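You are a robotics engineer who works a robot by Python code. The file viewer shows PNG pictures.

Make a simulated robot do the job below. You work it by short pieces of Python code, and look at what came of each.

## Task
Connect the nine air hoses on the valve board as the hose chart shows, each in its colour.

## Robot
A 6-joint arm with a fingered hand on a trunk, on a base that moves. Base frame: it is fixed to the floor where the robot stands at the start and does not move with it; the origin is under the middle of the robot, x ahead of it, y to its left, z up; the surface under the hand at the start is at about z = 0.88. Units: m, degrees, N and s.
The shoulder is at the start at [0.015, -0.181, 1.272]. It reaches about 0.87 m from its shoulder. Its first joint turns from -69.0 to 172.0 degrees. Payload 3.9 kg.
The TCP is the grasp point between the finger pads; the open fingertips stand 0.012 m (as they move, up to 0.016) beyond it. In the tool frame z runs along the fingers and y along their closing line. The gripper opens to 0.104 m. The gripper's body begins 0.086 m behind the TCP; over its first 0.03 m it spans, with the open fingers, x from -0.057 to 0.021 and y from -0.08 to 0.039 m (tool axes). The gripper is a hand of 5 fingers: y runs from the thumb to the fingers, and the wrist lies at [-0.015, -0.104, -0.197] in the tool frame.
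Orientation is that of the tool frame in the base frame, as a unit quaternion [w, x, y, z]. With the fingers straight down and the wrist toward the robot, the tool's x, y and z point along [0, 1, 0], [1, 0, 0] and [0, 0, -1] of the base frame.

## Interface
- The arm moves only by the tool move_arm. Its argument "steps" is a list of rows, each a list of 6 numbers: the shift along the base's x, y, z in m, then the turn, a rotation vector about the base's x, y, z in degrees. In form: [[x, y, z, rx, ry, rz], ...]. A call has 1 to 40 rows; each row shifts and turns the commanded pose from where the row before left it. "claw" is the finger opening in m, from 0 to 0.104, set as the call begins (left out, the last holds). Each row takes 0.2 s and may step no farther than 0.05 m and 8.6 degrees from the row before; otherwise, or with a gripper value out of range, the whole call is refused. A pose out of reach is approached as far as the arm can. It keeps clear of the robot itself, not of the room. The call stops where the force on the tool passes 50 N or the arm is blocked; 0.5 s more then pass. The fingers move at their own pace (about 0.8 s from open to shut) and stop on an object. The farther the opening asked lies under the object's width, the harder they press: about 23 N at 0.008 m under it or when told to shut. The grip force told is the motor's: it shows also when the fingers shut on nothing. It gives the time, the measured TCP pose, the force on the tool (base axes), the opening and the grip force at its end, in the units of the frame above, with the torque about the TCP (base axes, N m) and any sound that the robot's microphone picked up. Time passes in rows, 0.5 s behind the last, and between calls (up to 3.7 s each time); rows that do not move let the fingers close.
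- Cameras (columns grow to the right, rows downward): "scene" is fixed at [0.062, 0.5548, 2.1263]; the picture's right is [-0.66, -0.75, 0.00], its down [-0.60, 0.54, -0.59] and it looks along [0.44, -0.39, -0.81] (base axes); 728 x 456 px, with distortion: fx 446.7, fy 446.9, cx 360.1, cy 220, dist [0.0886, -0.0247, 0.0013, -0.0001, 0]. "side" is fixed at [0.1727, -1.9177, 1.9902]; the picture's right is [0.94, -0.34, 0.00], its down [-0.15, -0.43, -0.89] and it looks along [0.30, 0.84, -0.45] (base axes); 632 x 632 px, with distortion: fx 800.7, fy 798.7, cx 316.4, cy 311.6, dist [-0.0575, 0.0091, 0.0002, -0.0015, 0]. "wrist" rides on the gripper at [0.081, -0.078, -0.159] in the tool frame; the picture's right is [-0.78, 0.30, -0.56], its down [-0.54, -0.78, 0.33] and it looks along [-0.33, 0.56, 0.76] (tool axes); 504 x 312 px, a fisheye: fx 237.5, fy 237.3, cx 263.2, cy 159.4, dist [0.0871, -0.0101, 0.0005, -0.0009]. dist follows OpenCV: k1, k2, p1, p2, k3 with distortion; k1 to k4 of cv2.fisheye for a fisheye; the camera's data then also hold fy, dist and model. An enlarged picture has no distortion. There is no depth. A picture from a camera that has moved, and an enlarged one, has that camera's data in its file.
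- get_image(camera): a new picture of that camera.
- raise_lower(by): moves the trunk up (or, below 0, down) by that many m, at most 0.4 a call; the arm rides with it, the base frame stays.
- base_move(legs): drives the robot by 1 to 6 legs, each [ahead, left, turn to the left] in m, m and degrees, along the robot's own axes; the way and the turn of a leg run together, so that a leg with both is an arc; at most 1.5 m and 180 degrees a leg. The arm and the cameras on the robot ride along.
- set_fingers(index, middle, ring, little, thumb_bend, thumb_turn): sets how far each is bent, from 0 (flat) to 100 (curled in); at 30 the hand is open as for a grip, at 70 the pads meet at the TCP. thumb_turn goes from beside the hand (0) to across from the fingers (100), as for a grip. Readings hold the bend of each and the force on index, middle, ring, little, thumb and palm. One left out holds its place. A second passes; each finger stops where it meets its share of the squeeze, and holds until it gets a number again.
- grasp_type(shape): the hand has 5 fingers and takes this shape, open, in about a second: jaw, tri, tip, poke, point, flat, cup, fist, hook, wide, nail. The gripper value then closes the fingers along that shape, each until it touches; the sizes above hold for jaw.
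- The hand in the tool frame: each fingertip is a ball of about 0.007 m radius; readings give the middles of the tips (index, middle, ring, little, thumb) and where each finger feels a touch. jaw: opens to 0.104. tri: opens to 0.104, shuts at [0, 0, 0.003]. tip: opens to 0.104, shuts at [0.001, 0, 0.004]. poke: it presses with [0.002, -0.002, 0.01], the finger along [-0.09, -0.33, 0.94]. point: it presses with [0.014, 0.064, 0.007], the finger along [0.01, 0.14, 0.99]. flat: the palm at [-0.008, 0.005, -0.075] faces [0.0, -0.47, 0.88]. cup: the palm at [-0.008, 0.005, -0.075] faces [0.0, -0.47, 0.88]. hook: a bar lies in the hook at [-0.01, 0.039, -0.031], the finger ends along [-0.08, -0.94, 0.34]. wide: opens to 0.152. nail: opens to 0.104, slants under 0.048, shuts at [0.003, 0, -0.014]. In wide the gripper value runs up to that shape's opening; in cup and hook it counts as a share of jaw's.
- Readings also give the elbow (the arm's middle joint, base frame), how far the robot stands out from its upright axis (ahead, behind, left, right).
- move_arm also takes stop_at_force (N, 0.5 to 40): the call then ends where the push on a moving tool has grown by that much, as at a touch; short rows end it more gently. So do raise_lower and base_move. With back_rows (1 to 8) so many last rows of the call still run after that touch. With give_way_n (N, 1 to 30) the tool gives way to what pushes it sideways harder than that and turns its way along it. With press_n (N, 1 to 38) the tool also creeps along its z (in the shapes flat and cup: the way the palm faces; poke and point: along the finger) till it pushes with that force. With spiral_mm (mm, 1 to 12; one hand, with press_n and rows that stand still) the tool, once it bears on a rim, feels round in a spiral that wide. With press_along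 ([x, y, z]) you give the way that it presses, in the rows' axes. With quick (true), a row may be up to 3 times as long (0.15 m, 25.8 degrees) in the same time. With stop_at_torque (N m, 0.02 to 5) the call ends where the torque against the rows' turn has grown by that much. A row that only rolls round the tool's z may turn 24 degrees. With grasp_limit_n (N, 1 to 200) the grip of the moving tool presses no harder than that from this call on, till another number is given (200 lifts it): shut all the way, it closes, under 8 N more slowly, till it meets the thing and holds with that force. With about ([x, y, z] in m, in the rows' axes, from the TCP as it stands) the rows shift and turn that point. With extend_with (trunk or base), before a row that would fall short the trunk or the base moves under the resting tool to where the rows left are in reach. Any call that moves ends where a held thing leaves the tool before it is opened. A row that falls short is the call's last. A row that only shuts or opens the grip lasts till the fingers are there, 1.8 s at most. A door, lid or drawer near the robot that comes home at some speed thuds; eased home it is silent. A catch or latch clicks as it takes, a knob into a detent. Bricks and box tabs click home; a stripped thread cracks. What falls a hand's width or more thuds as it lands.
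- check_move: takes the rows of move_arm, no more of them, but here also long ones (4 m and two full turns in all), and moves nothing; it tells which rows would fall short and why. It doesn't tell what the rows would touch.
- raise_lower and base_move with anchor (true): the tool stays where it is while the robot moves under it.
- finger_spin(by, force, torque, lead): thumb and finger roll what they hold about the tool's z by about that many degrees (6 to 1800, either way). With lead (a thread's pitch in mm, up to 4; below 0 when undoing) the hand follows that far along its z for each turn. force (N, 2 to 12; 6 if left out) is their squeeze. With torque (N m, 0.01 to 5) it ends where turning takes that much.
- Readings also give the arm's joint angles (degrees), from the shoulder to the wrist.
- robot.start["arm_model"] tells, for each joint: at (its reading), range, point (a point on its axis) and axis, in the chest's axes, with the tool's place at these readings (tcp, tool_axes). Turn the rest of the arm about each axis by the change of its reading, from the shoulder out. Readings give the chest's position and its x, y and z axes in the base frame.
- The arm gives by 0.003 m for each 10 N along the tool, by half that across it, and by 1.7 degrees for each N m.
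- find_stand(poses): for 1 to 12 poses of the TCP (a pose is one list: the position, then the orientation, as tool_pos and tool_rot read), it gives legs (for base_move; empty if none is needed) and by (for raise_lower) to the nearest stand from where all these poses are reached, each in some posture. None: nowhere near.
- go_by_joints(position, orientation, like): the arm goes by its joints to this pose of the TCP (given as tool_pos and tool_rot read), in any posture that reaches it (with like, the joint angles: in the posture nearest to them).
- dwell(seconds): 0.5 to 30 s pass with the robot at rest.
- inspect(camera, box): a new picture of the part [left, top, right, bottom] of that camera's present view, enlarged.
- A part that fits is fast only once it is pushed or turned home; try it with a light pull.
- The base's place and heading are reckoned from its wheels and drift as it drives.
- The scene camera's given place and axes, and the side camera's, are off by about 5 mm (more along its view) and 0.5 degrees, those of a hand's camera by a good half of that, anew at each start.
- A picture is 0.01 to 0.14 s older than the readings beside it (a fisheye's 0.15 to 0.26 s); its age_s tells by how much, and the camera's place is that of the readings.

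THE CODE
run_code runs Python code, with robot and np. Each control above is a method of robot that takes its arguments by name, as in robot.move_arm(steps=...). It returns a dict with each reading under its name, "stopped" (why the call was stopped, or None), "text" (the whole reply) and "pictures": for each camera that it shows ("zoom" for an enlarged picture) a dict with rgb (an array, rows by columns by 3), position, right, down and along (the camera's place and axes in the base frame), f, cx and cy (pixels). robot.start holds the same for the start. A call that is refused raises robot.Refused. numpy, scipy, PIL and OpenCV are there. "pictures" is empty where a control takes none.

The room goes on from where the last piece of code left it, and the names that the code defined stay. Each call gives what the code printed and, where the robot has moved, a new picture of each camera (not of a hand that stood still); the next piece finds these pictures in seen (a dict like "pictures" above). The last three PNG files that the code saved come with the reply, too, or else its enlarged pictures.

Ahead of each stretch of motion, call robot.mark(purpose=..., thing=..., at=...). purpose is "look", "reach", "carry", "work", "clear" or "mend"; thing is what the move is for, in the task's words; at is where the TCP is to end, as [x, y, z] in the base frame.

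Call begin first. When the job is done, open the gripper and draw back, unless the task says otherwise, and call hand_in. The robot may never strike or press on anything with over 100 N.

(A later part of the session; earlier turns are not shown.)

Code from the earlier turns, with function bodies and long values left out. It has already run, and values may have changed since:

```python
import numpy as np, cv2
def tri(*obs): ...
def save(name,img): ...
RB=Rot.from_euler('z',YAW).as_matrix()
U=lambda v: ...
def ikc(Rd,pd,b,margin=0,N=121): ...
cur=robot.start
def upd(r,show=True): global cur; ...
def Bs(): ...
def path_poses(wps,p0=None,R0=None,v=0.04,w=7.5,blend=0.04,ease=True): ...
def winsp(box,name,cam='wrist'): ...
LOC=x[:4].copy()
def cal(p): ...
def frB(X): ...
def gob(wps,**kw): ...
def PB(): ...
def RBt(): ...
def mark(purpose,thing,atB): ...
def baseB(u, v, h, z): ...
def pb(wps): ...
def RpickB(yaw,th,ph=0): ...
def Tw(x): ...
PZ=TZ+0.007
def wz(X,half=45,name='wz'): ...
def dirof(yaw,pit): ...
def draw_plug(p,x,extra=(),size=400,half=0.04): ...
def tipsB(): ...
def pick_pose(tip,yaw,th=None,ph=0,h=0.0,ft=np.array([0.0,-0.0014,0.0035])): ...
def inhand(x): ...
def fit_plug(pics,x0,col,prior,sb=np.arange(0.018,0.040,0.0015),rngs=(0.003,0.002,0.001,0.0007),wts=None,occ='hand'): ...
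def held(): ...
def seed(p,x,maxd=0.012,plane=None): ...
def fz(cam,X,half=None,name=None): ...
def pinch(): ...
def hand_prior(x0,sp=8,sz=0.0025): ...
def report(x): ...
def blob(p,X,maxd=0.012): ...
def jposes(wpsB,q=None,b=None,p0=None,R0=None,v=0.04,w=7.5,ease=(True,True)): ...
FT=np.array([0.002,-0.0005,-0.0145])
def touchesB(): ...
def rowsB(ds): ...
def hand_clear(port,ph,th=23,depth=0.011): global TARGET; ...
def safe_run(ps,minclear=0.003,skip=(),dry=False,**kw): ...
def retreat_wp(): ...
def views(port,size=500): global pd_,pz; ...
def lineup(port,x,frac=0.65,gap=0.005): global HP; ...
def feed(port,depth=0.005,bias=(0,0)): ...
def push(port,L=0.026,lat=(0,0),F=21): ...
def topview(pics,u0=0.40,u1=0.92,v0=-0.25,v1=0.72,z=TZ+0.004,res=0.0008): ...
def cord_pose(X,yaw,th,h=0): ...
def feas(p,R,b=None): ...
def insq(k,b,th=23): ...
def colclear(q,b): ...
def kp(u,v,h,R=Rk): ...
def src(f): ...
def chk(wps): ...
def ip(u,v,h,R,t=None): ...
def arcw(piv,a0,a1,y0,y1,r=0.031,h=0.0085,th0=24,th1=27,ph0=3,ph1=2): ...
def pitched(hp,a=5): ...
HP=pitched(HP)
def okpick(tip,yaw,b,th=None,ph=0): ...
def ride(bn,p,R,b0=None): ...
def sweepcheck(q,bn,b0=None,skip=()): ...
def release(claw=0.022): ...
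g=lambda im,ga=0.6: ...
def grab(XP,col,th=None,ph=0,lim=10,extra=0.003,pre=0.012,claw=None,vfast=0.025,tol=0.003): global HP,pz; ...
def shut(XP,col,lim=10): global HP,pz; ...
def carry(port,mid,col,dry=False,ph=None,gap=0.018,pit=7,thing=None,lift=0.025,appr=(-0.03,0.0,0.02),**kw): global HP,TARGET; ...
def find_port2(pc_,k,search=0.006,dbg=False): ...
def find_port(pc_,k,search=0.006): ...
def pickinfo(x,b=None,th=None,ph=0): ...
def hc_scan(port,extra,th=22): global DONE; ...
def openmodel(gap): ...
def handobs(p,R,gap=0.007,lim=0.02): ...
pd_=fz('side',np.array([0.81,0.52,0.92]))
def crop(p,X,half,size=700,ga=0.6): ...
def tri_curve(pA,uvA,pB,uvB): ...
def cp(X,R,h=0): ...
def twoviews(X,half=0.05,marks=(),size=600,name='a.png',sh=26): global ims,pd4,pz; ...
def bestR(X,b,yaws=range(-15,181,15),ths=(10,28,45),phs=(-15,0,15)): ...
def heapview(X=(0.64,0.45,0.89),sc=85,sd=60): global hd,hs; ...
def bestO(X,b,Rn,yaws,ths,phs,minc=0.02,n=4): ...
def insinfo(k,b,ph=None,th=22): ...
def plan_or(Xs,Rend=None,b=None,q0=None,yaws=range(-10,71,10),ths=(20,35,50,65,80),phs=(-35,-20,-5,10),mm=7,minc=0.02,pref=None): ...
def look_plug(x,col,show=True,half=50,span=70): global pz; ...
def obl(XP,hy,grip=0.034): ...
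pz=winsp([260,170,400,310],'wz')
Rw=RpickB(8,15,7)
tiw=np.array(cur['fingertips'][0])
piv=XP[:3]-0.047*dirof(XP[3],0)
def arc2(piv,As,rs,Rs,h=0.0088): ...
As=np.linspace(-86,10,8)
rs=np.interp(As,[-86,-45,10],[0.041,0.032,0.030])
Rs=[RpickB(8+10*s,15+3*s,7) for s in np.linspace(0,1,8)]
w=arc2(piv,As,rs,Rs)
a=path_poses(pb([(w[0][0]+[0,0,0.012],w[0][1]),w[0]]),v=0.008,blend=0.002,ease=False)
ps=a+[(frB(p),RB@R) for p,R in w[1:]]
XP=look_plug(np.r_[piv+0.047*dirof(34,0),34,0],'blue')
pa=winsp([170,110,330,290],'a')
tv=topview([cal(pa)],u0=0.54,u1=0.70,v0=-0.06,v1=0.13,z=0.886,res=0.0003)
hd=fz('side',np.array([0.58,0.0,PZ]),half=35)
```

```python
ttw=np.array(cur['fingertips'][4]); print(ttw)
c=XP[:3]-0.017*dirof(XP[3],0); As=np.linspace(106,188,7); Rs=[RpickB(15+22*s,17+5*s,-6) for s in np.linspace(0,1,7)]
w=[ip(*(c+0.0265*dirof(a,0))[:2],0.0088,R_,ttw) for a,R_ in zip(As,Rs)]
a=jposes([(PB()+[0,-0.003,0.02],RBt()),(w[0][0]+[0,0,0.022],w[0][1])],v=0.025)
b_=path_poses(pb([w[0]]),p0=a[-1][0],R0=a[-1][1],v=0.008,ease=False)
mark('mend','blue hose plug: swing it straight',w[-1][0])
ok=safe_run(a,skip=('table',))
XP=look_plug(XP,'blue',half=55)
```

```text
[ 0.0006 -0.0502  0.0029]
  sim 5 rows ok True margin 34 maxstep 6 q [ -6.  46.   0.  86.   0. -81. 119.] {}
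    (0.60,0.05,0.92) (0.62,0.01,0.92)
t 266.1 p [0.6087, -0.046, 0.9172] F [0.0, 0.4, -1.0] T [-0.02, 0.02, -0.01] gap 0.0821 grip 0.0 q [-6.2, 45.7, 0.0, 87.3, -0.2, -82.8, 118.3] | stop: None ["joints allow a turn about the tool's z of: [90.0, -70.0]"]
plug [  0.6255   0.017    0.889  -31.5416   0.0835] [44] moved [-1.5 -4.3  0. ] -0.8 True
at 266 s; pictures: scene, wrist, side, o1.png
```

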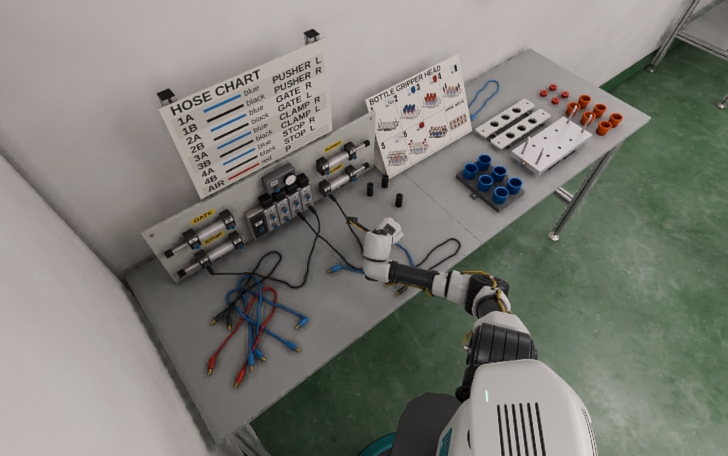

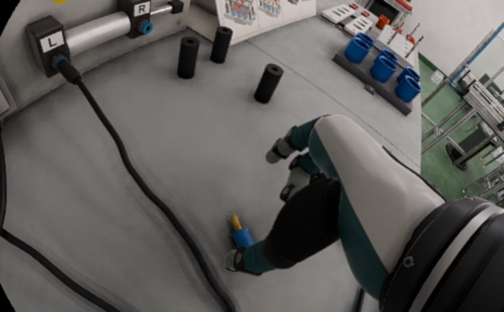

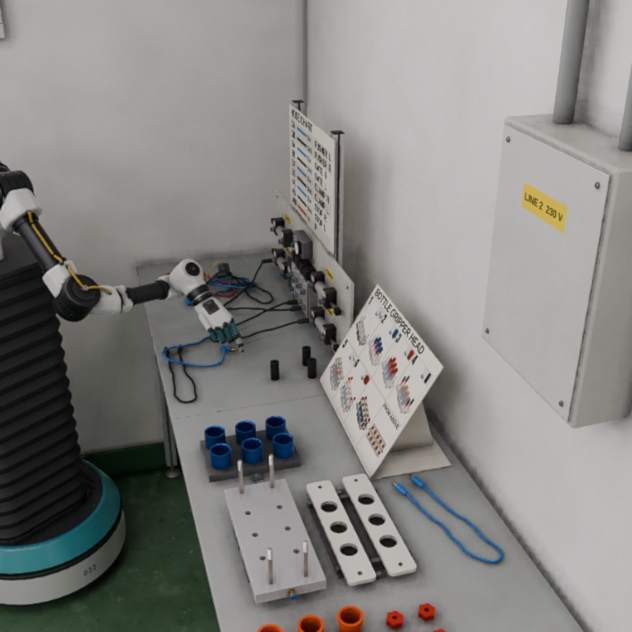

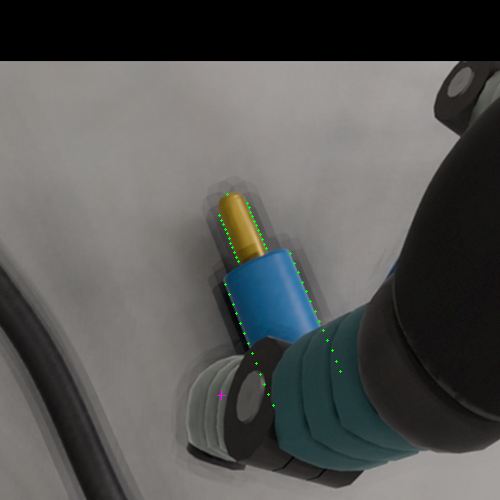

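```python
c=XP[:3]-0.017*dirof(XP[3],0); As=np.linspace(108,185,7)
w=[ip(*(c+0.026*dirof(a,0))[:2],0.0088,R_,ttw) for a,R_ in zip(As,Rs)]
ps=path_poses(pb([w[0]]),v=0.008,ease=False)+[(frB(p),RB@R) for p,R in w[1:]]
ok=safe_run(ps,skip=('table',),stop_at_force=4); print(tipsB()[[0,4]].round(4),touchesB())
XP=look_plug(np.r_[c+0.017*dirof(30,0),30,0],'blue',half=60)
```

```text
sim 9 rows ok True margin 35 maxstep 6 q [-28.  59.   0.  86.   2. -48. 127.] {}
    (0.61,0.00,0.90) (0.61,-0.01,0.90) (0.61,-0.02,0.90)
t 268.8 p [0.6031, -0.0683, 0.8968] F [0.3, 0.5, 0.6] T [0.05, 0.04, -0.01] gap 0.0822 grip 0.0 q [-28.9, 59.1, 0.0, 88.5, 1.8, -50.4, 126.9] | stop: None ["joints allow a turn about the tool's z of: [130.0, -30.0]"]
[[ 0.6443 -0.0531  0.9005]
 [ 0.5849  0.026   0.8915]] []
plug [ 0.6256  0.0209  0.889  14.0699  0.0511] [48] moved [ -0.1 -13.5   0. ] -15.9 True
at 269 s; pictures: scene, wrist, side, o1.png
```

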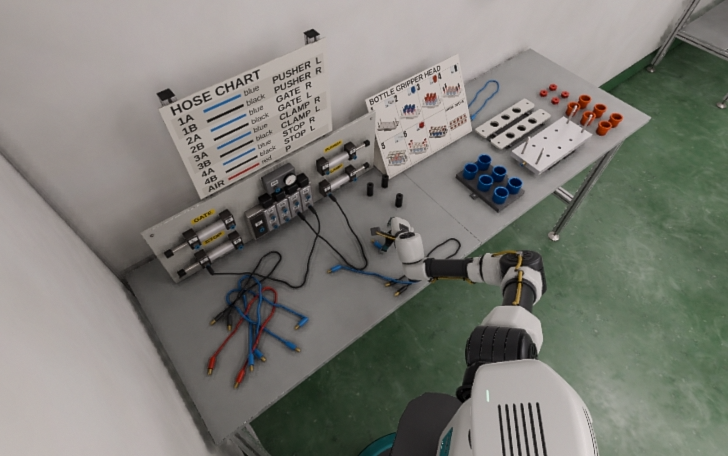

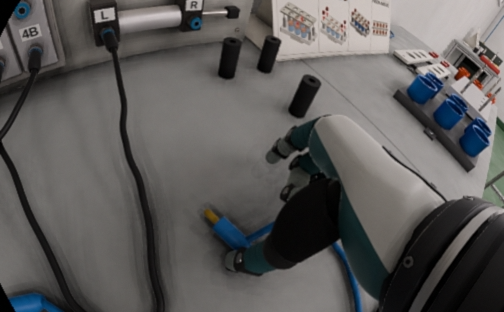

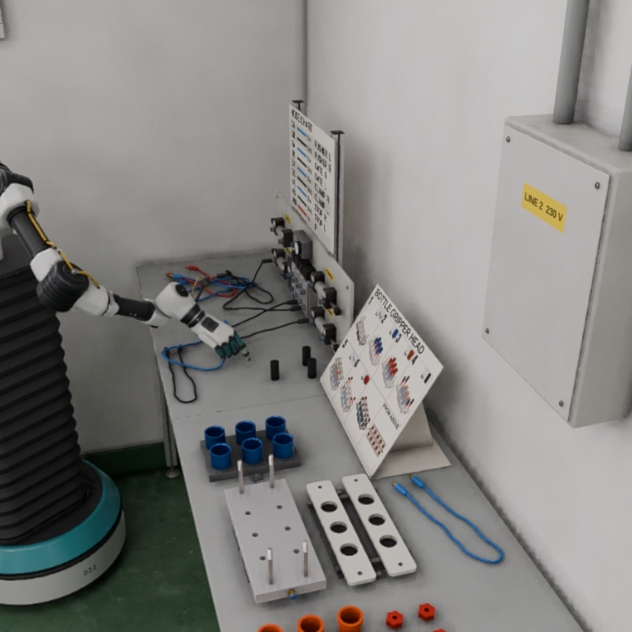

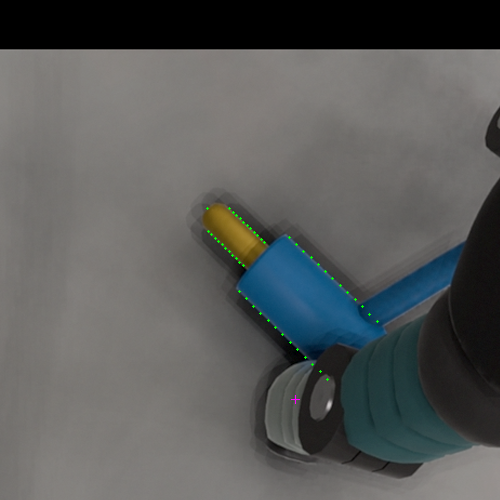

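```python
d=dirof(-68,0)
upd(robot.move_arm(steps=rowsB([d*0.0075,d*0.0075,[0,0,0.008],[0,0,0.012]])))
XP=look_plug(np.r_[XP[:3],32,0],'blue',half=60)
pg=pick_pose(XP[:3],XP[3],h=0.025,ft=FT); mark('reach','blue hose plug',pick_pose(XP[:3],XP[3],ft=FT)[0])
ps=jposes([pg],v=0.02); ok=safe_run(ps,skip=('table',),claw=0.024)
XP=look_plug(XP,'blue')
```

```text
t 270.2 p [0.6069, -0.0827, 0.9162] F [0.4, 0.4, -0.3] T [0.01, 0.03, 0.01] gap 0.0825 grip 0.0 q [-36.4, 68.2, 0.0, 89.8, 5.3, -48.0, 135.6] | stop: None ["joints allow a turn about the tool's z of: [130.0, -30.0]"]
plug [ 0.6453  0.0263  0.889  15.9694  0.0069] [56] moved [19.7  5.5  0. ] -16.0 True
  sim 5 rows ok True margin 34 maxstep 6 q [-14.  48.   0.  88.   1. -68. 133.] {}
    (0.62,-0.02,0.91) (0.62,0.02,0.90)
t 271.7 p [0.6093, -0.0359, 0.8995] F [0.3, -0.2, -0.7] T [0.01, -0.02, 0.01] gap 0.0262 grip 4.4 q [-14.5, 47.6, 0.0, 89.5, 0.4, -69.6, 132.4] | stop: None ["joints allow a turn about the tool's z of: [70.0, -60.0]"]
plug [ 0.6461  0.028   0.889  15.612   0.065 ] [48] moved [ 0.8  1.6 -0. ] -0.4 True
at 272 s; pictures: scene, wrist, side, o1.png
```

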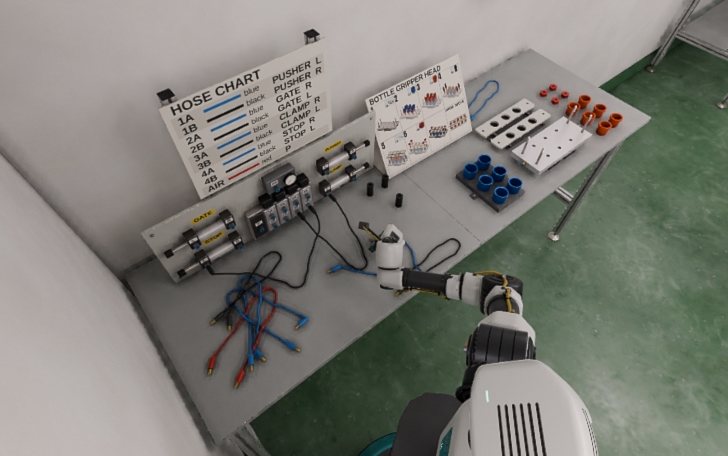

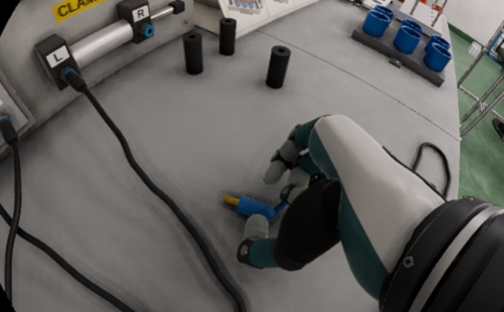

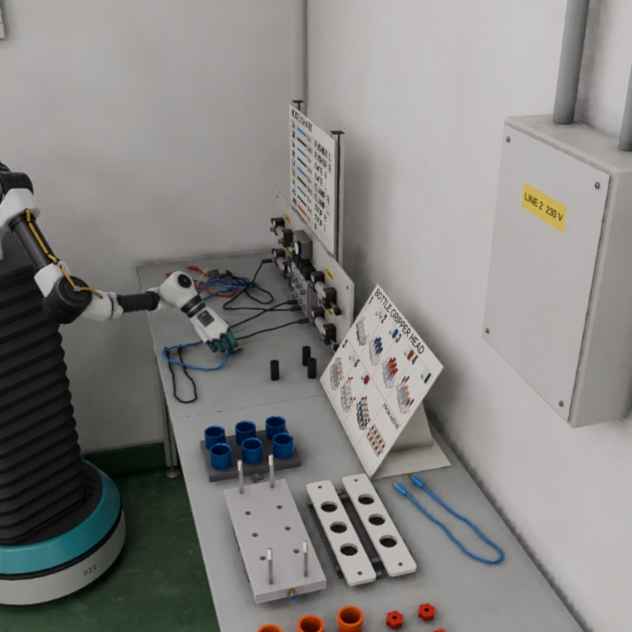

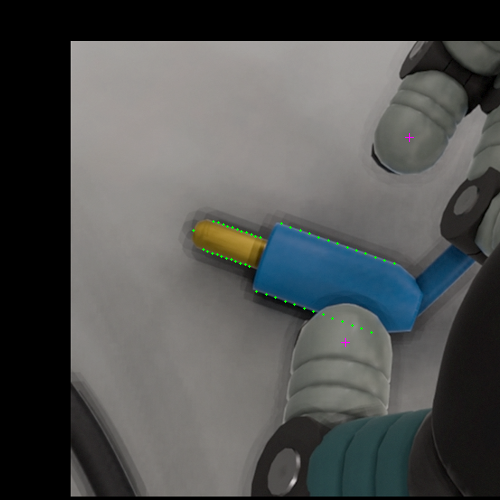

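```python
grab(XP,'blue',extra=0.004)
```

```text
t 273.6 p [0.6092, -0.0353, 0.8745] F [-0.7, -1.3, 0.8] T [-0.01, 0.07, -0.03] gap 0.0248 grip 0.0 q [-11.8, 43.0, 0.0, 84.4, -4.2, -66.8, 131.1] | stop: stopped in row 5: the force on the tool changed by as much as was asked; the commanded pose now lies on the row's line, as far along as the tool got ["joints allow a turn about the tool's z of: [80.0, -60.0]", "stopped in row 5: the force on the tool changed by as much as was asked; the commanded pose now lies on the row's line, as far along as the tool got"]
  down: err [-0.3 -1.3  1.7] tips z [0.8899 0.8906] []
t 275.9 p [0.6101, -0.0342, 0.8733] F [1.1, -0.2, 1.6] T [-0.02, 0.03, 0.02] gap 0.0081 grip 10.2 q [-11.7, 42.8, 0.0, 84.2, -4.3, -66.6, 131.1] | stop: None ['mean force: [0.3, 0.77, 1.82]', 'touch: [[0.0032, 0.0048, -0.0142], -, -, -, [0.0036, -0.008, -0.0154]]', "joints allow a turn about the tool's z of: [80.0, -60.0]"]
  closed [array([0.6154, 0.0136, 0.8898]), None, None, None, array([0.6117, 0.0259, 0.891 ])] [9.0, 0.0, 0.0, 0.0, 10.3, 0.0]
in hand: tip [ 0.0277  0.0076 -0.0001] lean 28.2 skew 11.7 grip@29.7 mm, axis beyond contacts 1.5 mm, lateral 3.2
at 276 s; pictures: scene, wrist, side, o1.png
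```

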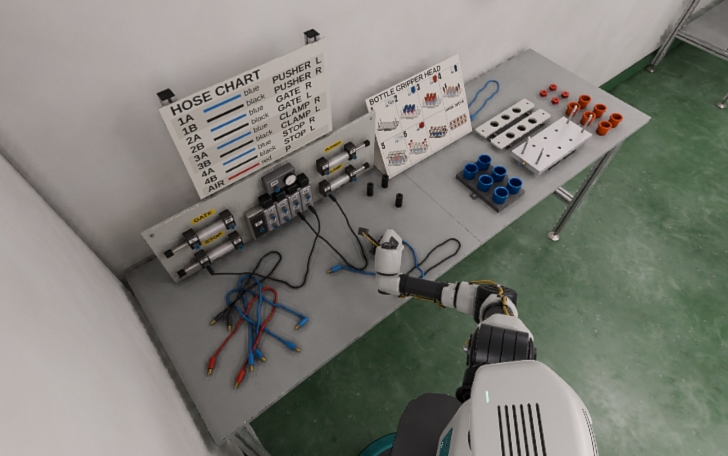

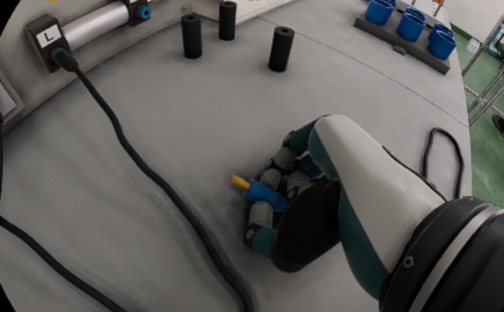

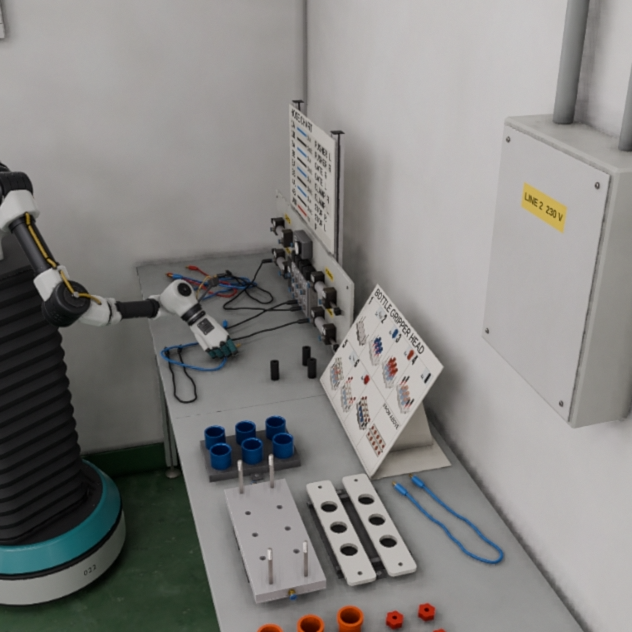

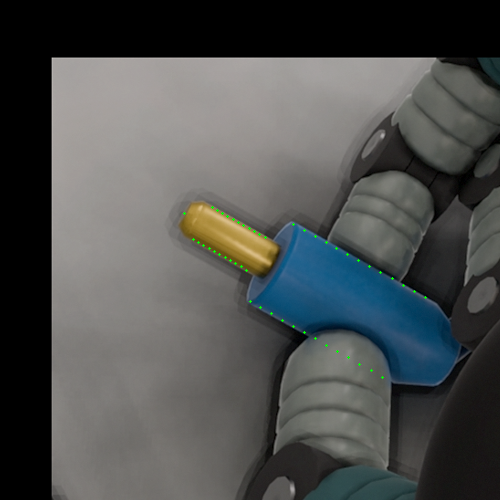

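```python
mark('carry','blue hose end to port 4A',PB()+[0,0,0.04])
gob([(PB()+[0,0,0.035],RBt())],v=0.015)
def measure_hand(col,x0=None,sp=25,cams=('side',),show=True,half=50):
    global HP,pz,pd_
    x0=held() if x0 is None else x0; pz=wz(x0[:3]-0.018*dirof(*x0[3:]),half=half); cp_=[cal(pz)]
    for c in cams: cp_.append(cal(fz(c,x0[:3],half=30)))
    x1,ok=seed(cp_[0],x0); c0=x1[:3]-0.0075*dirof(*x1[3:]); x2=x1.copy()
    bl=[(p_,blob(p_,c0,0.016)) for p_ in cp_]; bl=[(p_,b_[0]) for p_,b_ in bl if b_ is not None]
    if len(bl)>1:
        X,e=tri(*bl); print('tri',((X-c0)*1000).round(1),round(e*1000,1))
        d=U(X-pinch()); x2=np.r_[X+0.0075*d,np.degrees(np.arctan2(d[1],d[0])),np.degrees(np.arcsin(d[2]))]; print(x2)
    sb=[np.arange(0.018,0.040,0.0015)]+[np.arange(0.018,0.026,0.001)]*len(cams)
    x2,n=fit_plug(cp_,x2,col,hand_prior(x2,sp),sb=sb,rngs=(0.002,0.001,0.0007)); report(x2); print(x2,n); HP=inhand(x2)
    if show: save('o1.png',np.hstack([draw_plug(p_,x2,size=500,half=0.035) for p_ in cp_]))
    return x2
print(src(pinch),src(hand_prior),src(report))
x2=measure_hand('blue')
```

```text
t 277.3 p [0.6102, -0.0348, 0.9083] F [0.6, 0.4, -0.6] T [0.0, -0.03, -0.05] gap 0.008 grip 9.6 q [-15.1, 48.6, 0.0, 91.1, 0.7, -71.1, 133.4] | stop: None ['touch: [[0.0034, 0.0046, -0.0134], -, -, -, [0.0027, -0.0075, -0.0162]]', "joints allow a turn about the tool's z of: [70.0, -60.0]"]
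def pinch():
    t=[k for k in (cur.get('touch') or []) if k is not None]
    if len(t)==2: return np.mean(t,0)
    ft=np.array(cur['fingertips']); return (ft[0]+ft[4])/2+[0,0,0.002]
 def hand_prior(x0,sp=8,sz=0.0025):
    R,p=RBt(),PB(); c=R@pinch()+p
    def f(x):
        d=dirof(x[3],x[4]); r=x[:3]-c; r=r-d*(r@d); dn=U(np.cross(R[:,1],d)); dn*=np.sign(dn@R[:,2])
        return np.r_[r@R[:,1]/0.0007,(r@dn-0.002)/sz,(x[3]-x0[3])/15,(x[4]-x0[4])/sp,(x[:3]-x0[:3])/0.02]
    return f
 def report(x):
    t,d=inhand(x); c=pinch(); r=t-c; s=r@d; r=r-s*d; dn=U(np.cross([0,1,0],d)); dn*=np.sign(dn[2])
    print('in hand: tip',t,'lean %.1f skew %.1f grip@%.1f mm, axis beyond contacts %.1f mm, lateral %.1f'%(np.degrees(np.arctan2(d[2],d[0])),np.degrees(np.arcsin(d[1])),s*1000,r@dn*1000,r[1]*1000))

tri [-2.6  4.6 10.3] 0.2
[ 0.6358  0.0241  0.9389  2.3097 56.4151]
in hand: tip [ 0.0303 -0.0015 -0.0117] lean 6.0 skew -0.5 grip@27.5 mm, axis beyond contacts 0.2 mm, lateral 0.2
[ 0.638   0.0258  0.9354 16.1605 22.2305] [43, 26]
at 277 s; pictures: scene, wrist, side, o1.png
```

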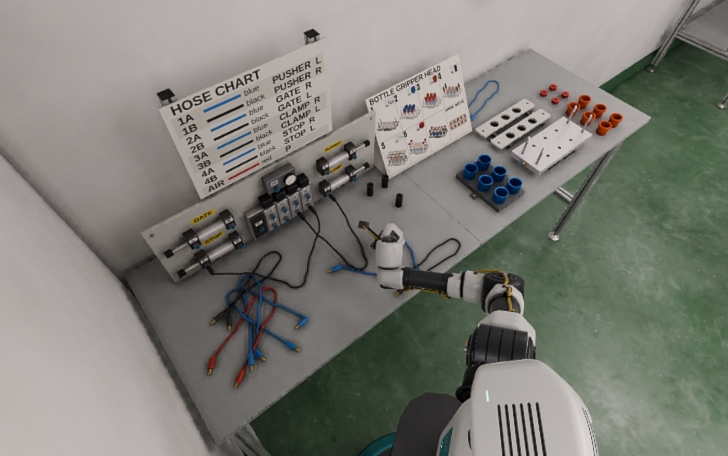

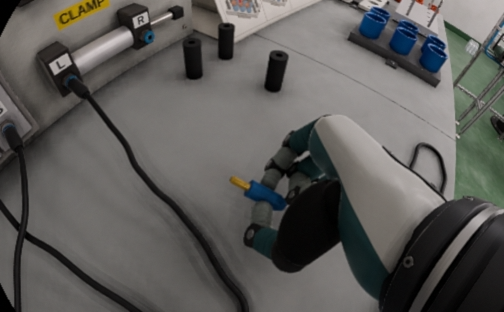

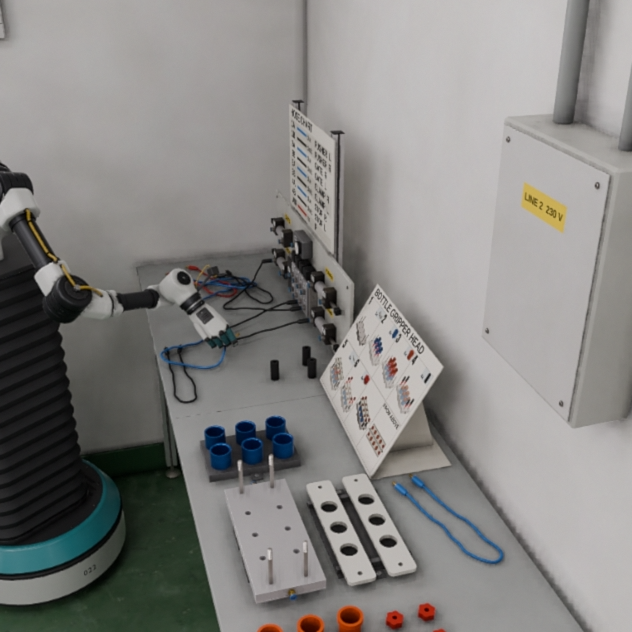

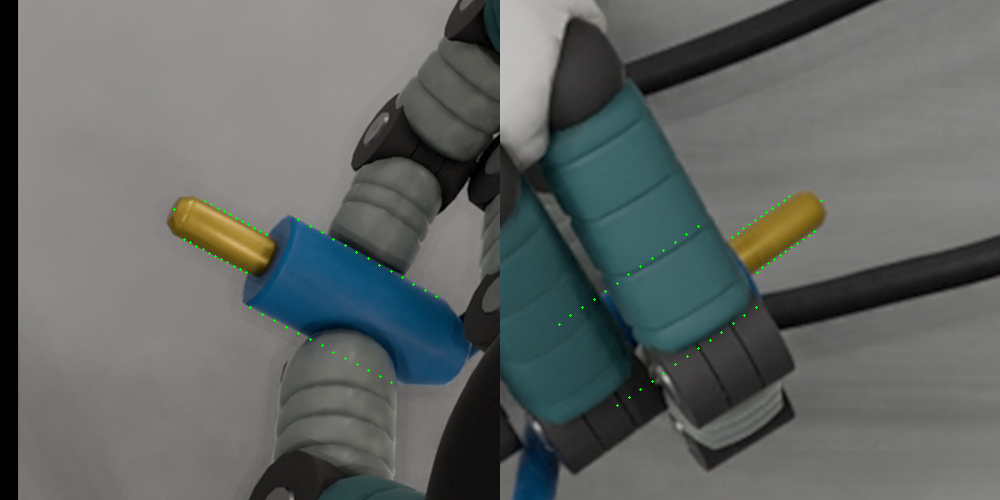

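```python
Xg=np.array([0.602,0.008,PZ]); yaw=68
print(okpick(Xg+0.035*dirof(yaw,0),yaw,Bs()))
R_=RpickB(yaw,28)
a=jposes([cp(Xg,RpickB(yaw-15,28),0.03),cp(Xg,R_,0.014)],v=0.02,ease=(True,False))
mark('mend','blue hose plug: grip it level',cp(Xg,R_)[0])
ok=safe_run(a,skip=('table',))
if ok:
    gob([cp(Xg,R_,-0.002)],v=0.005,ease=False,stop_at_force=4); print(tipsB()[[0,4]].round(4))
    x2=measure_hand('blue')
```

```text
(34, 228, 78)
  sim 11 rows ok True margin 22 maxstep 10 q [-36.  66.   0.  78.  13.  -8. 110.] {}
    (0.62,-0.01,0.92) (0.62,-0.01,0.92) (0.60,0.02,0.90) (0.60,0.01,0.89)
t 280.1 p [0.5956, -0.0413, 0.8866] F [0.4, 1.0, 0.2] T [-0.03, 0.02, -0.03] gap 0.0077 grip 10.3 q [-37.9, 65.8, 0.0, 79.5, 7.8, -9.0, 115.2] | stop: None ['touch: [[0.0037, 0.0044, -0.014], -, -, -, [0.0035, -0.0068, -0.0157]]', "joints allow a turn about the tool's z of: [120.0, -60.0]"]
t 281.6 p [0.5968, -0.0391, 0.8735] F [0.0, 0.0, 1.6] T [-0.05, -0.01, -0.02] gap 0.0077 grip 10.6 q [-33.8, 62.3, 0.0, 79.9, 18.3, -12.0, 100.2] | stop: stopped in row 4: the force on the tool changed by as much as was asked; the commanded pose now lies on the row's line, as far along as the tool got ['touch: [[0.0037, 0.0058, -0.0134], -, -, -, [0.0036, -0.0071, -0.0157]]', "joints allow a turn about the tool's z of: [120.0, -10.0]", "stopped in row 4: the force on the tool changed by as much as was asked; the commanded pose now lies on the row's line, as far along as the tool got"]
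[[0.612  0.0065 0.8898]
 [0.5914 0.0132 0.8915]]
in hand: tip [ 0.0312 -0.0014 -0.0101] lean 5.6 skew -1.8 grip@27.8 mm, axis beyond contacts 1.7 mm, lateral 0.1
[ 0.6123  0.035   0.8995 70.0325 22.1739] [40, 0]
at 282 s; pictures: scene, wrist, side, o1.png
```

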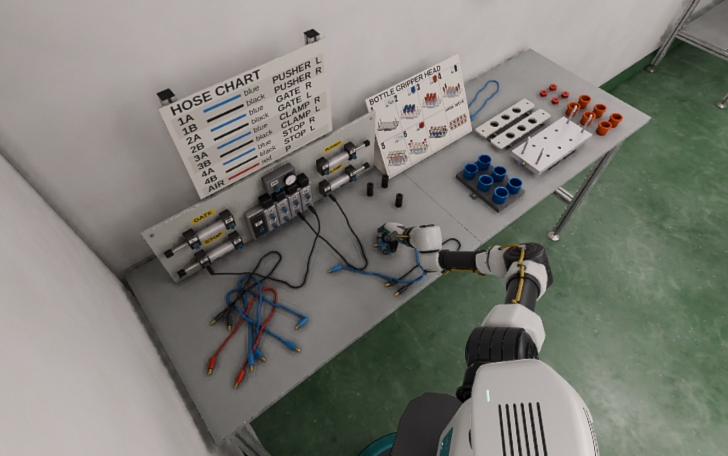

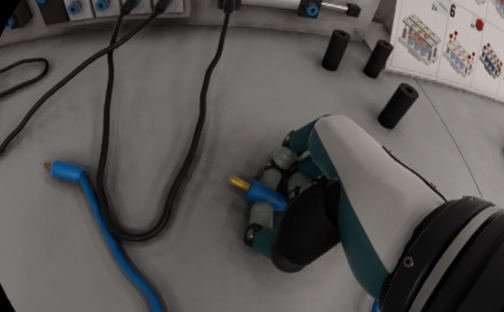

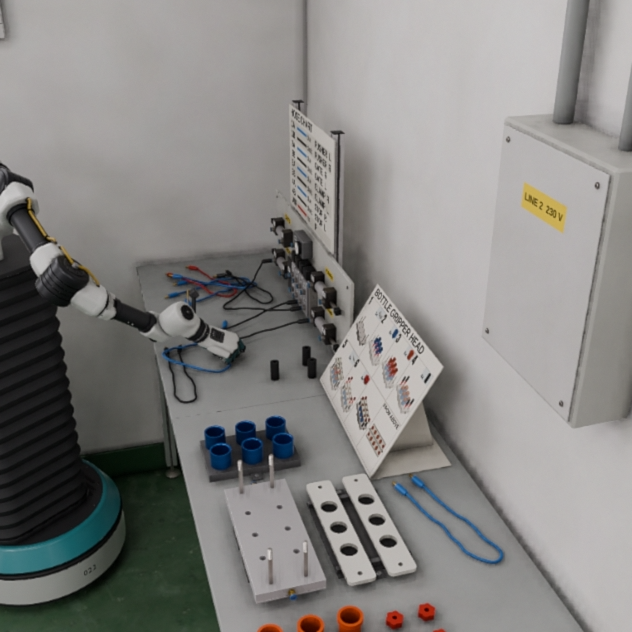

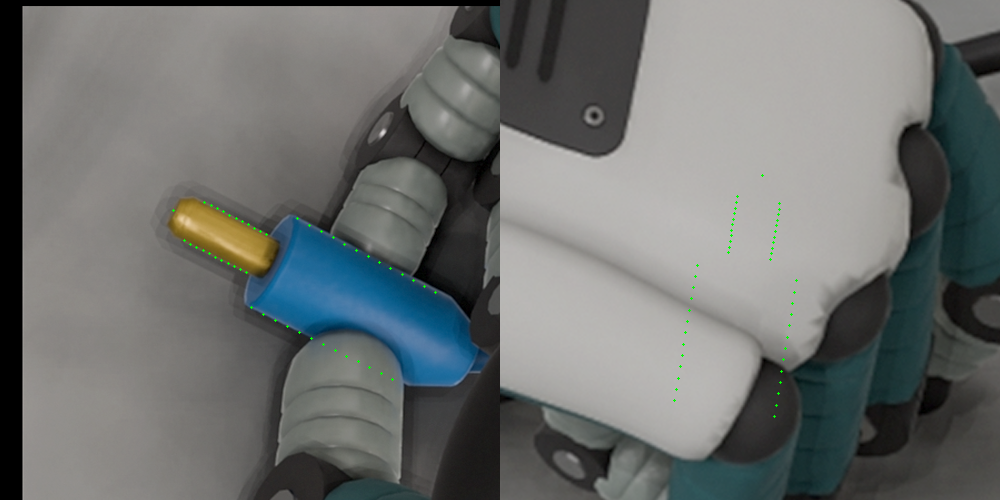

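```python
upd(robot.move_arm(steps=rowsB([[0,0,0.0015]]),claw=0.021))
XP=look_plug(np.array([0.613,0.036,PZ,70,0]),'blue',span=40)
p,R=pick_pose(XP[:3],XP[3],ft=FT); print((p-PB())*1000,tipsB()[[0,4]].round(4))
```

```text
t 282.3 p [0.5963, -0.04, 0.875] F [0.4, 0.6, 2.7] T [-0.04, 0.0, -0.02] gap 0.0162 grip 0.1 q [-34.3, 62.7, 0.0, 79.9, 17.5, -11.8, 101.5] | stop: None ['touch: [-, -, -, -, [-0.002, -0.0192, -0.0077]]', "joints allow a turn about the tool's z of: [120.0, -10.0]"]
plug [ 0.619   0.0328  0.889  59.0573 -0.0094] [44] moved [ 6.  -3.2  0. ] -10.9 True
[-0.5716 -5.5318 -2.2021] [[0.6169 0.003  0.8915]
 [0.5867 0.014  0.8924]]
at 282 s; pictures: scene, wrist, side, o1.png
```

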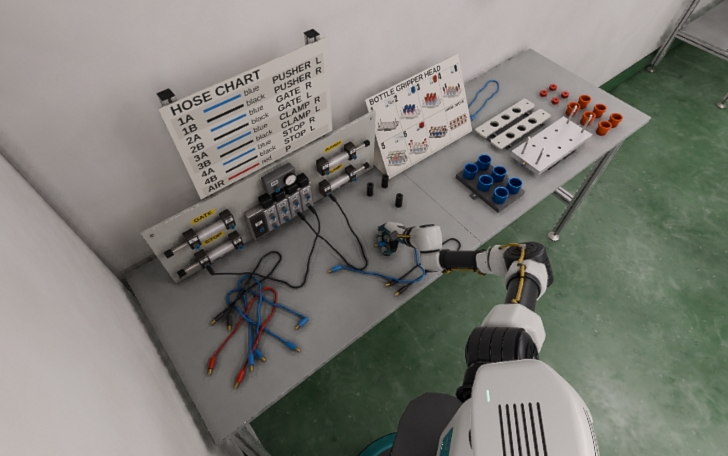

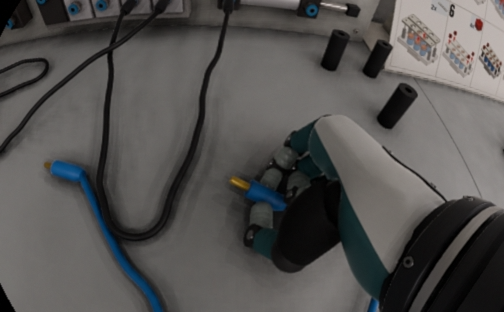

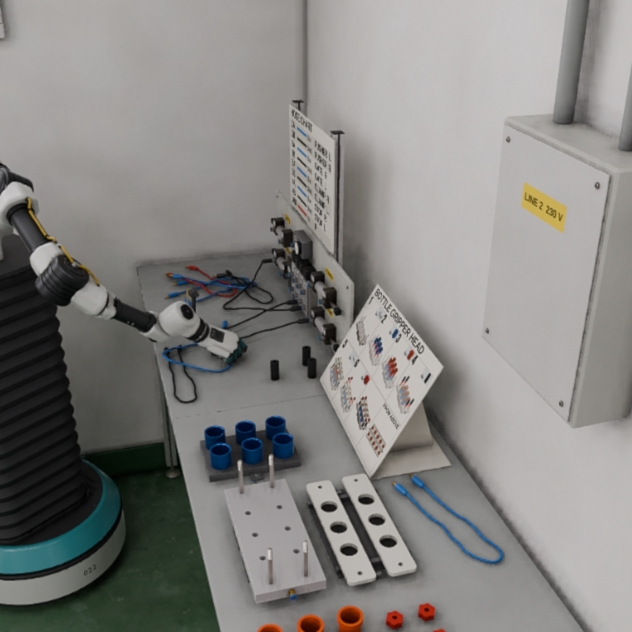

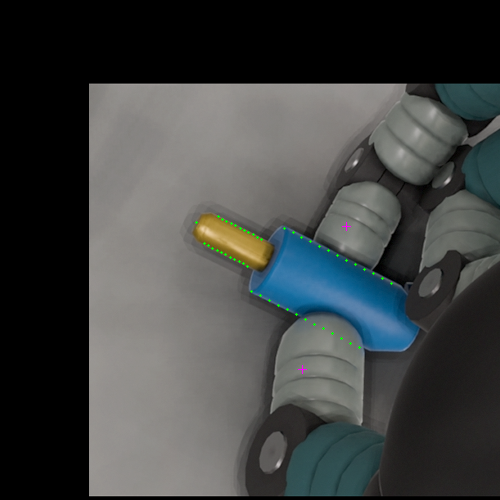

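```python
upd(robot.dwell(seconds=0.5))
XP=look_plug(np.array([0.613,0.036,PZ,70,0]),'blue',span=40)
p,R=pick_pose(XP[:3],XP[3],ft=FT); print((p-PB())*1000,tipsB()[[0,4]].round(4))
```

```text
t 282.9 p [0.5964, -0.0397, 0.8753] F [-1.2, 0.6, 1.5] T [-0.06, 0.07, -0.01] gap 0.0219 grip 0.1 q [-34.3, 62.7, 0.0, 79.9, 17.4, -11.8, 101.6] | stop: None ['mean force: [-0.3, 0.24, 0.48]']
plug [ 0.6148  0.0327  0.889  72.2975  0.0688] [53] moved [ 1.8 -3.3 -0. ] 2.3 True
[ 1.4986 -8.6298 -2.5251] [[0.6197 0.0029 0.8921]
 [0.5856 0.0158 0.8924]]
at 283 s; pictures: scene, wrist, side, o1.png
```

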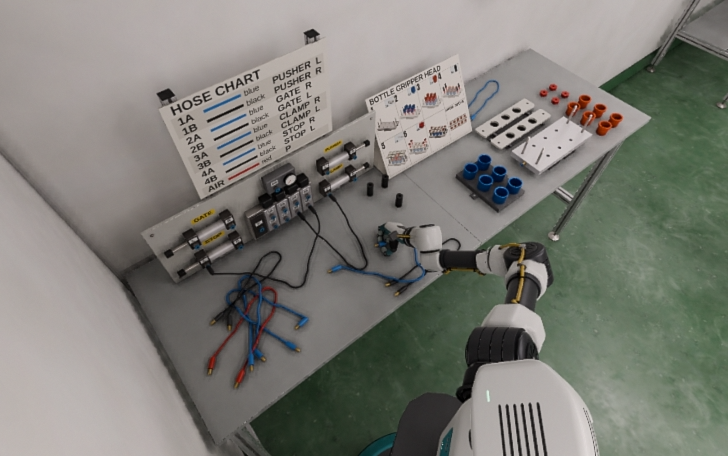

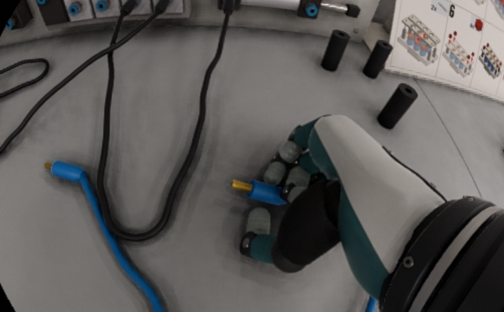

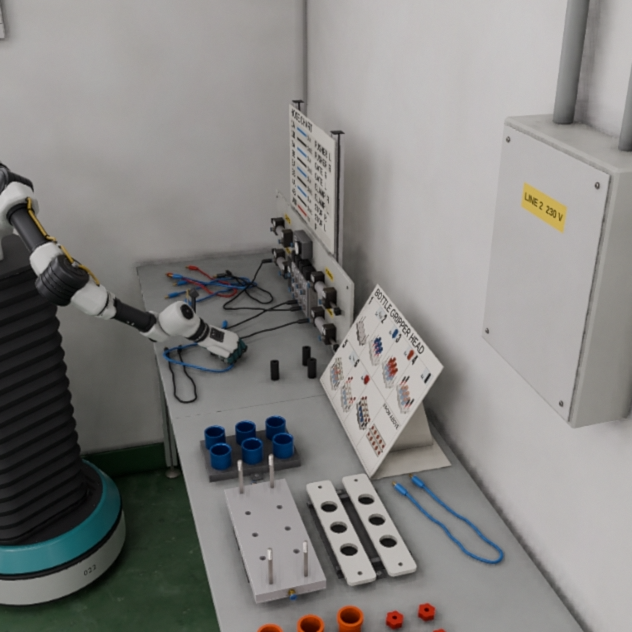

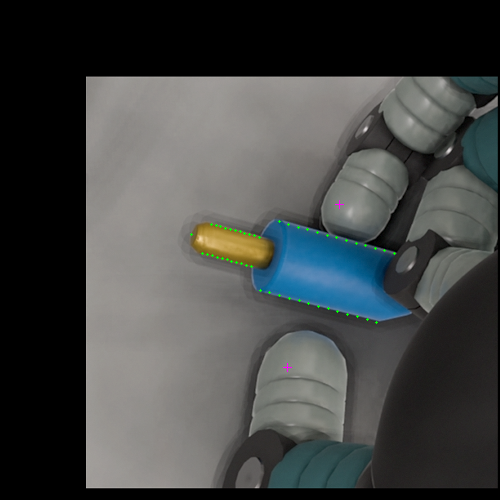

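```python
d=dirof(71,0); 
upd(robot.move_arm(steps=rowsB([-d*0.004+dirof(-19,0)*0.001+[0,0,0.0005],-d*0.004+dirof(-19,0)*0.0005,[0,0,-0.002],[0,0,-0.002]]),stop_at_force=3))
print(tipsB()[[0,4]].round(4))
shut(XP,'blue')
```

```text
t 284.3 p [0.5957, -0.0476, 0.8747] F [-0.2, 0.8, 2.3] T [-0.01, 0.05, -0.03] gap 0.0206 grip 0.1 q [-34.9, 63.2, 0.0, 78.8, 18.2, -10.4, 101.4] | stop: stopped in row 4: the force on the tool changed by as much as was asked; the commanded pose now lies on the row's line, as far along as the tool got ['touch: [-, -, -, -, [-0.002, -0.0205, -0.0077]]', "joints allow a turn about the tool's z of: [120.0, -10.0]", "stopped in row 4: the force on the tool changed by as much as was asked; the commanded pose now lies on the row's line, as far along as the tool got"]
[[ 0.6197 -0.005   0.8916]
 [ 0.5865  0.0073  0.8913]]
t 285.9 p [0.5948, -0.0478, 0.8742] F [-0.3, -0.4, 1.6] T [-0.04, -0.01, -0.03] gap 0.0095 grip 4.7 q [-34.8, 63.0, 0.0, 78.8, 18.2, -10.4, 101.2] | stop: None ['mean force: [0.32, 0.07, 0.8]', 'touch: [[0.002, 0.0065, -0.013], -, -, -, [0.0045, -0.0081, -0.0151]]', "joints allow a turn about the tool's z of: [120.0, -10.0]"]
  closed [array([ 0.6082, -0.002 ,  0.8891]), None, None, None, array([0.5951, 0.0046, 0.8921])] [4.3, 0.0, 0.0, 0.0, 4.2, 0.1]
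in hand: tip [ 0.026  -0.0011 -0.0002] lean 27.7 skew -4.0 grip@26.5 mm, axis beyond contacts 1.7 mm, lateral 1.5
at 286 s; pictures: scene, wrist, side, o1.png
```

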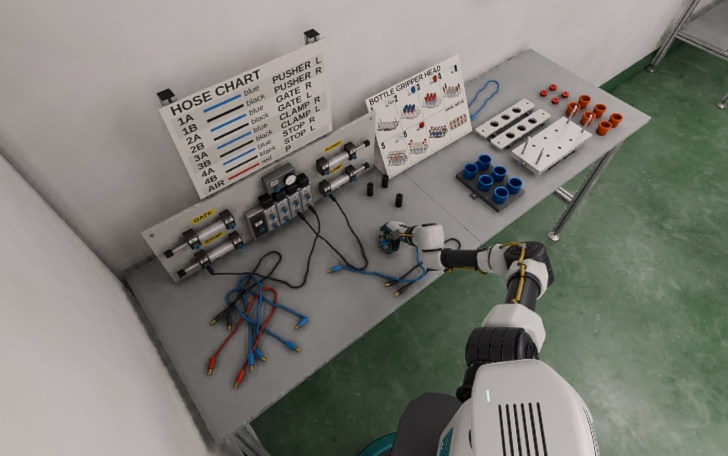

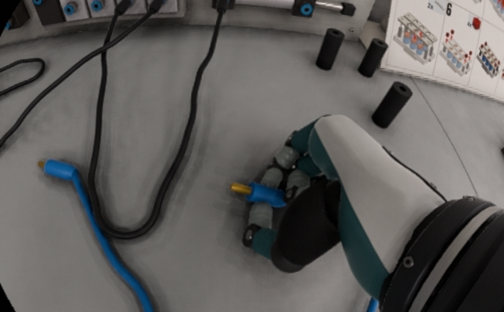

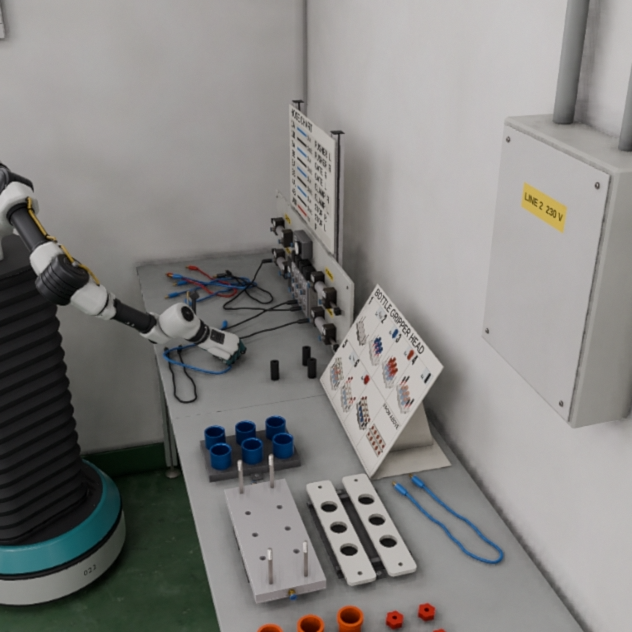

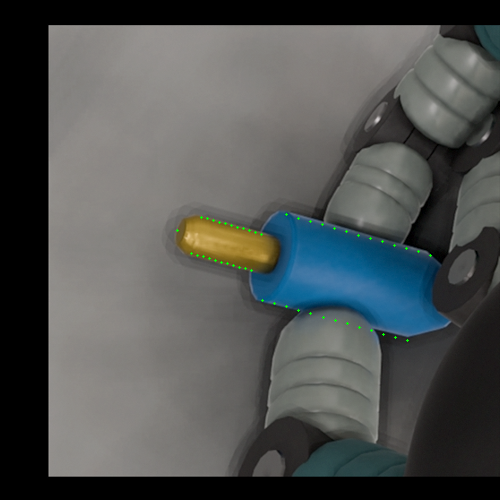

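```python
upd(robot.move_arm(steps=[[0]*6]+rowsB([[0,0,0.004],[0,0,0.008],[0,0,0.008]]),claw=0.026))
XP=look_plug(np.array([0.612,0.03,PZ,70,0]),'blue',span=70,half=60)
```

```text
t 288.0 p [0.5942, -0.047, 0.8924] F [-0.1, 0.2, -0.8] T [-0.02, 0.03, 0.02] gap 0.0267 grip 0.1 q [-41.5, 69.0, 0.0, 77.0, -6.1, -5.2, 132.9] | stop: None ["joints allow a turn about the tool's z of: [120.0, 0.0]"]
plug [  0.5962   0.0148   0.889  123.1089   0.0664] [47] moved [-15.8 -15.2  -0. ] 53.1 True
at 288 s; pictures: scene, wrist, side, o1.png
```

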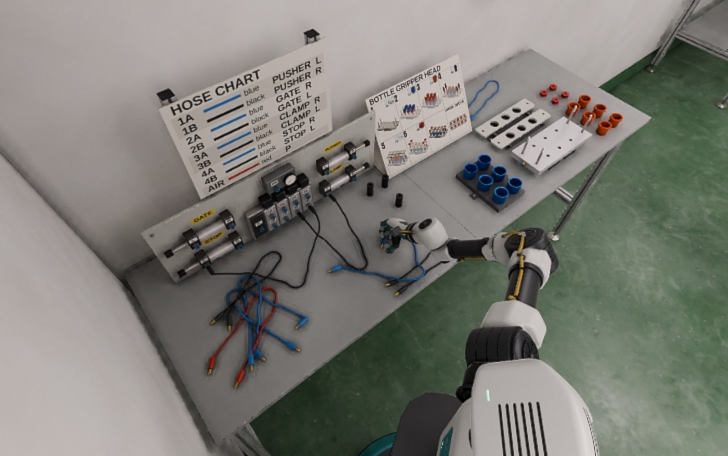

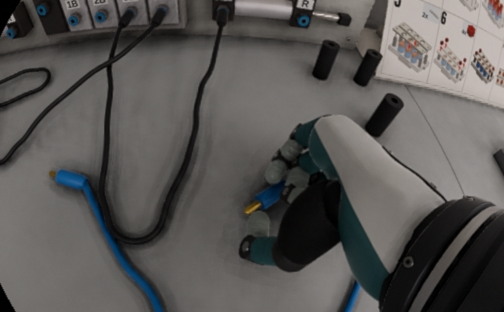

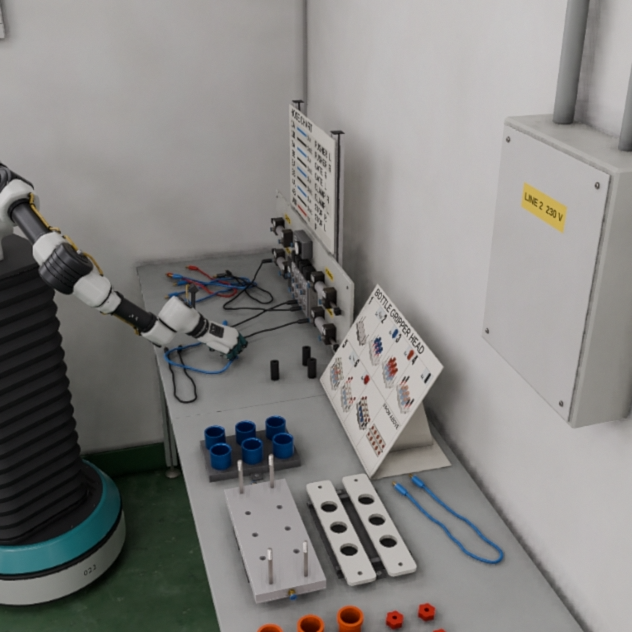

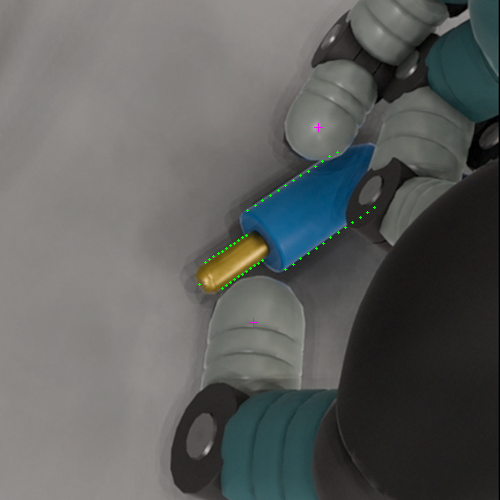

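```python
XG=obl(XP,117,0.036); pg=pick_pose(XG[:3],XG[3],h=0.028,ft=FT); print(okpick(XG[:3],XG[3],Bs()),[q.round(0) for q in ikc(RB@pg[1],frB(pg[0]),Bs())])
ps=jposes([(PB()+[0,0,0.01],RBt()),pg],v=0.025); mark('reach','blue hose plug',pick_pose(XG[:3],XG[3],ft=FT)[0])
ok=safe_run(ps,skip=('table',),dry=True)
```

```text
None []
Traceback (most recent call last):
  File "code186", line 2, in <module>
    ps=jposes([(PB()+[0,0,0.01],RBt()),pg],v=0.025); mark('reach','blue hose plug',pick_pose(XG[:3],XG[3],ft=FT)[0])
  File "code57", line 14, in jposes
    Rl=Rl if R is None else R; qs.append(keyq(Rl,p,b,qs[-1]))
                                         ~~~~^^^^^^^^^^^^^^^
  File "code57", line 7, in keyq
    if not ok: raise RuntimeError('no IK at %s'%toB(p))
               ^^^^^^^^^^^^^^^^^^^^^^^^^^^^^^^^^^^^^^^^
RuntimeError: no IK at [0.6031 0.0052 0.9049]
at 288 s; pictures: none, as the robot has not moved
```

```python
for st in [None,(0.03,0.32,28),(0.06,0.30,26),(0.06,0.28,24),(0.07,0.26,22)]:
    b=Bs() if st is None else baseB(*st,1.346); print(st,'4A',insinfo('4A',b))
    for th in (26,32):
        print('   ',th,[(y,okpick(obl(XP,y,0.036)[:3],y,b,th=th)) for y in (95,105,115,125,135)])
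for y in (105,115,125,135):
    XG=obl(XP,y,0.036); print(y,chk([pick_pose(XG[:3],y,h=0.0,ft=FT)]))
```

```text
None 4A [None, (26, 24)]
    26 [(95, (47, 234, 54)), (105, (35, 222, 37)), (115, None), (125, None), (135, None)]
    32 [(95, (41, 226, 43)), (105, None), (115, None), (125, None), (135, None)]
(0.03, 0.32, 28) 4A [None, (56, 30)]
    26 [(95, (46, 241, 77)), (105, (52, 230, 68)), (115, (55, 218, 58)), (125, (42, 206, 44)), (135, None)]
    32 [(95, (45, 235, 70)), (105, (47, 222, 59)), (115, (44, 209, 46)), (125, None), (135, None)]
(0.06, 0.3, 26) 4A [(32, 30), (66, 25)]
    26 [(95, (40, 243, 88)), (105, (48, 237, 80)), (115, (54, 225, 72)), (125, (54, 211, 63)), (135, (40, 199, 52))]
    32 [(95, (43, 242, 81)), (105, (46, 230, 73)), (115, (50, 216, 63)), (125, (45, 203, 52)), (135, (30, 193, 34))]
(0.06, 0.28, 24) 4A [(25, 23), (63, 25)]
    26 [(95, (47, 218, 90)), (105, (53, 217, 83)), (115, (61, 209, 75)), (125, (53, 198, 67)), (135, (40, 187, 57))]
    32 [(95, (49, 221, 85)), (105, (57, 214, 77)), (115, (58, 203, 68)), (125, (45, 191, 57)), (135, (32, 182, 43))]
(0.07, 0.26, 22) 4A [(28, 26), (63, 25)]
    26 [(95, (50, 197, 93)), (105, (55, 200, 88)), (115, (62, 196, 81)), (125, (53, 187, 73)), (135, (41, 177, 64))]
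    32 [(95, (51, 203, 90)), (105, (58, 201, 82)), (115, (60, 192, 74)), (125, (47, 182, 65)), (135, (35, 173, 53))]
105 would fall short: row 3 (row 3: the arm can't take that pose from this posture; short by 0.005 m and 6.0 degrees; another posture of the arm reaches the last pose; with extend_with the robot looks for a place from which the rows a
115 would fall short: row 2, 3, 4, 5 (row 2: the arm can't take that pose from this posture; short by 0.004 m and 6.0 degrees; the last pose is in reach with the trunk moved by -0.05 m; with extend_with the robot looks for a place fro
125 would fall short: row 2, 3 (row 2: the arm can't take that pose from this posture; short by 0.002 m and 4.0 degrees; the last pose is in reach with the trunk moved by -0.1 m; with extend_with the robot looks for a place from which
135 would fall short: row 2, 3, 8 (row 2: the arm can't take that pose from this posture; short by 0.002 m and 5.0 degrees; the last pose is in reach with the trunk moved by -0.15 m; with extend_with the robot looks for a place from w
at 288 s; pictures: scene, wrist, side
```

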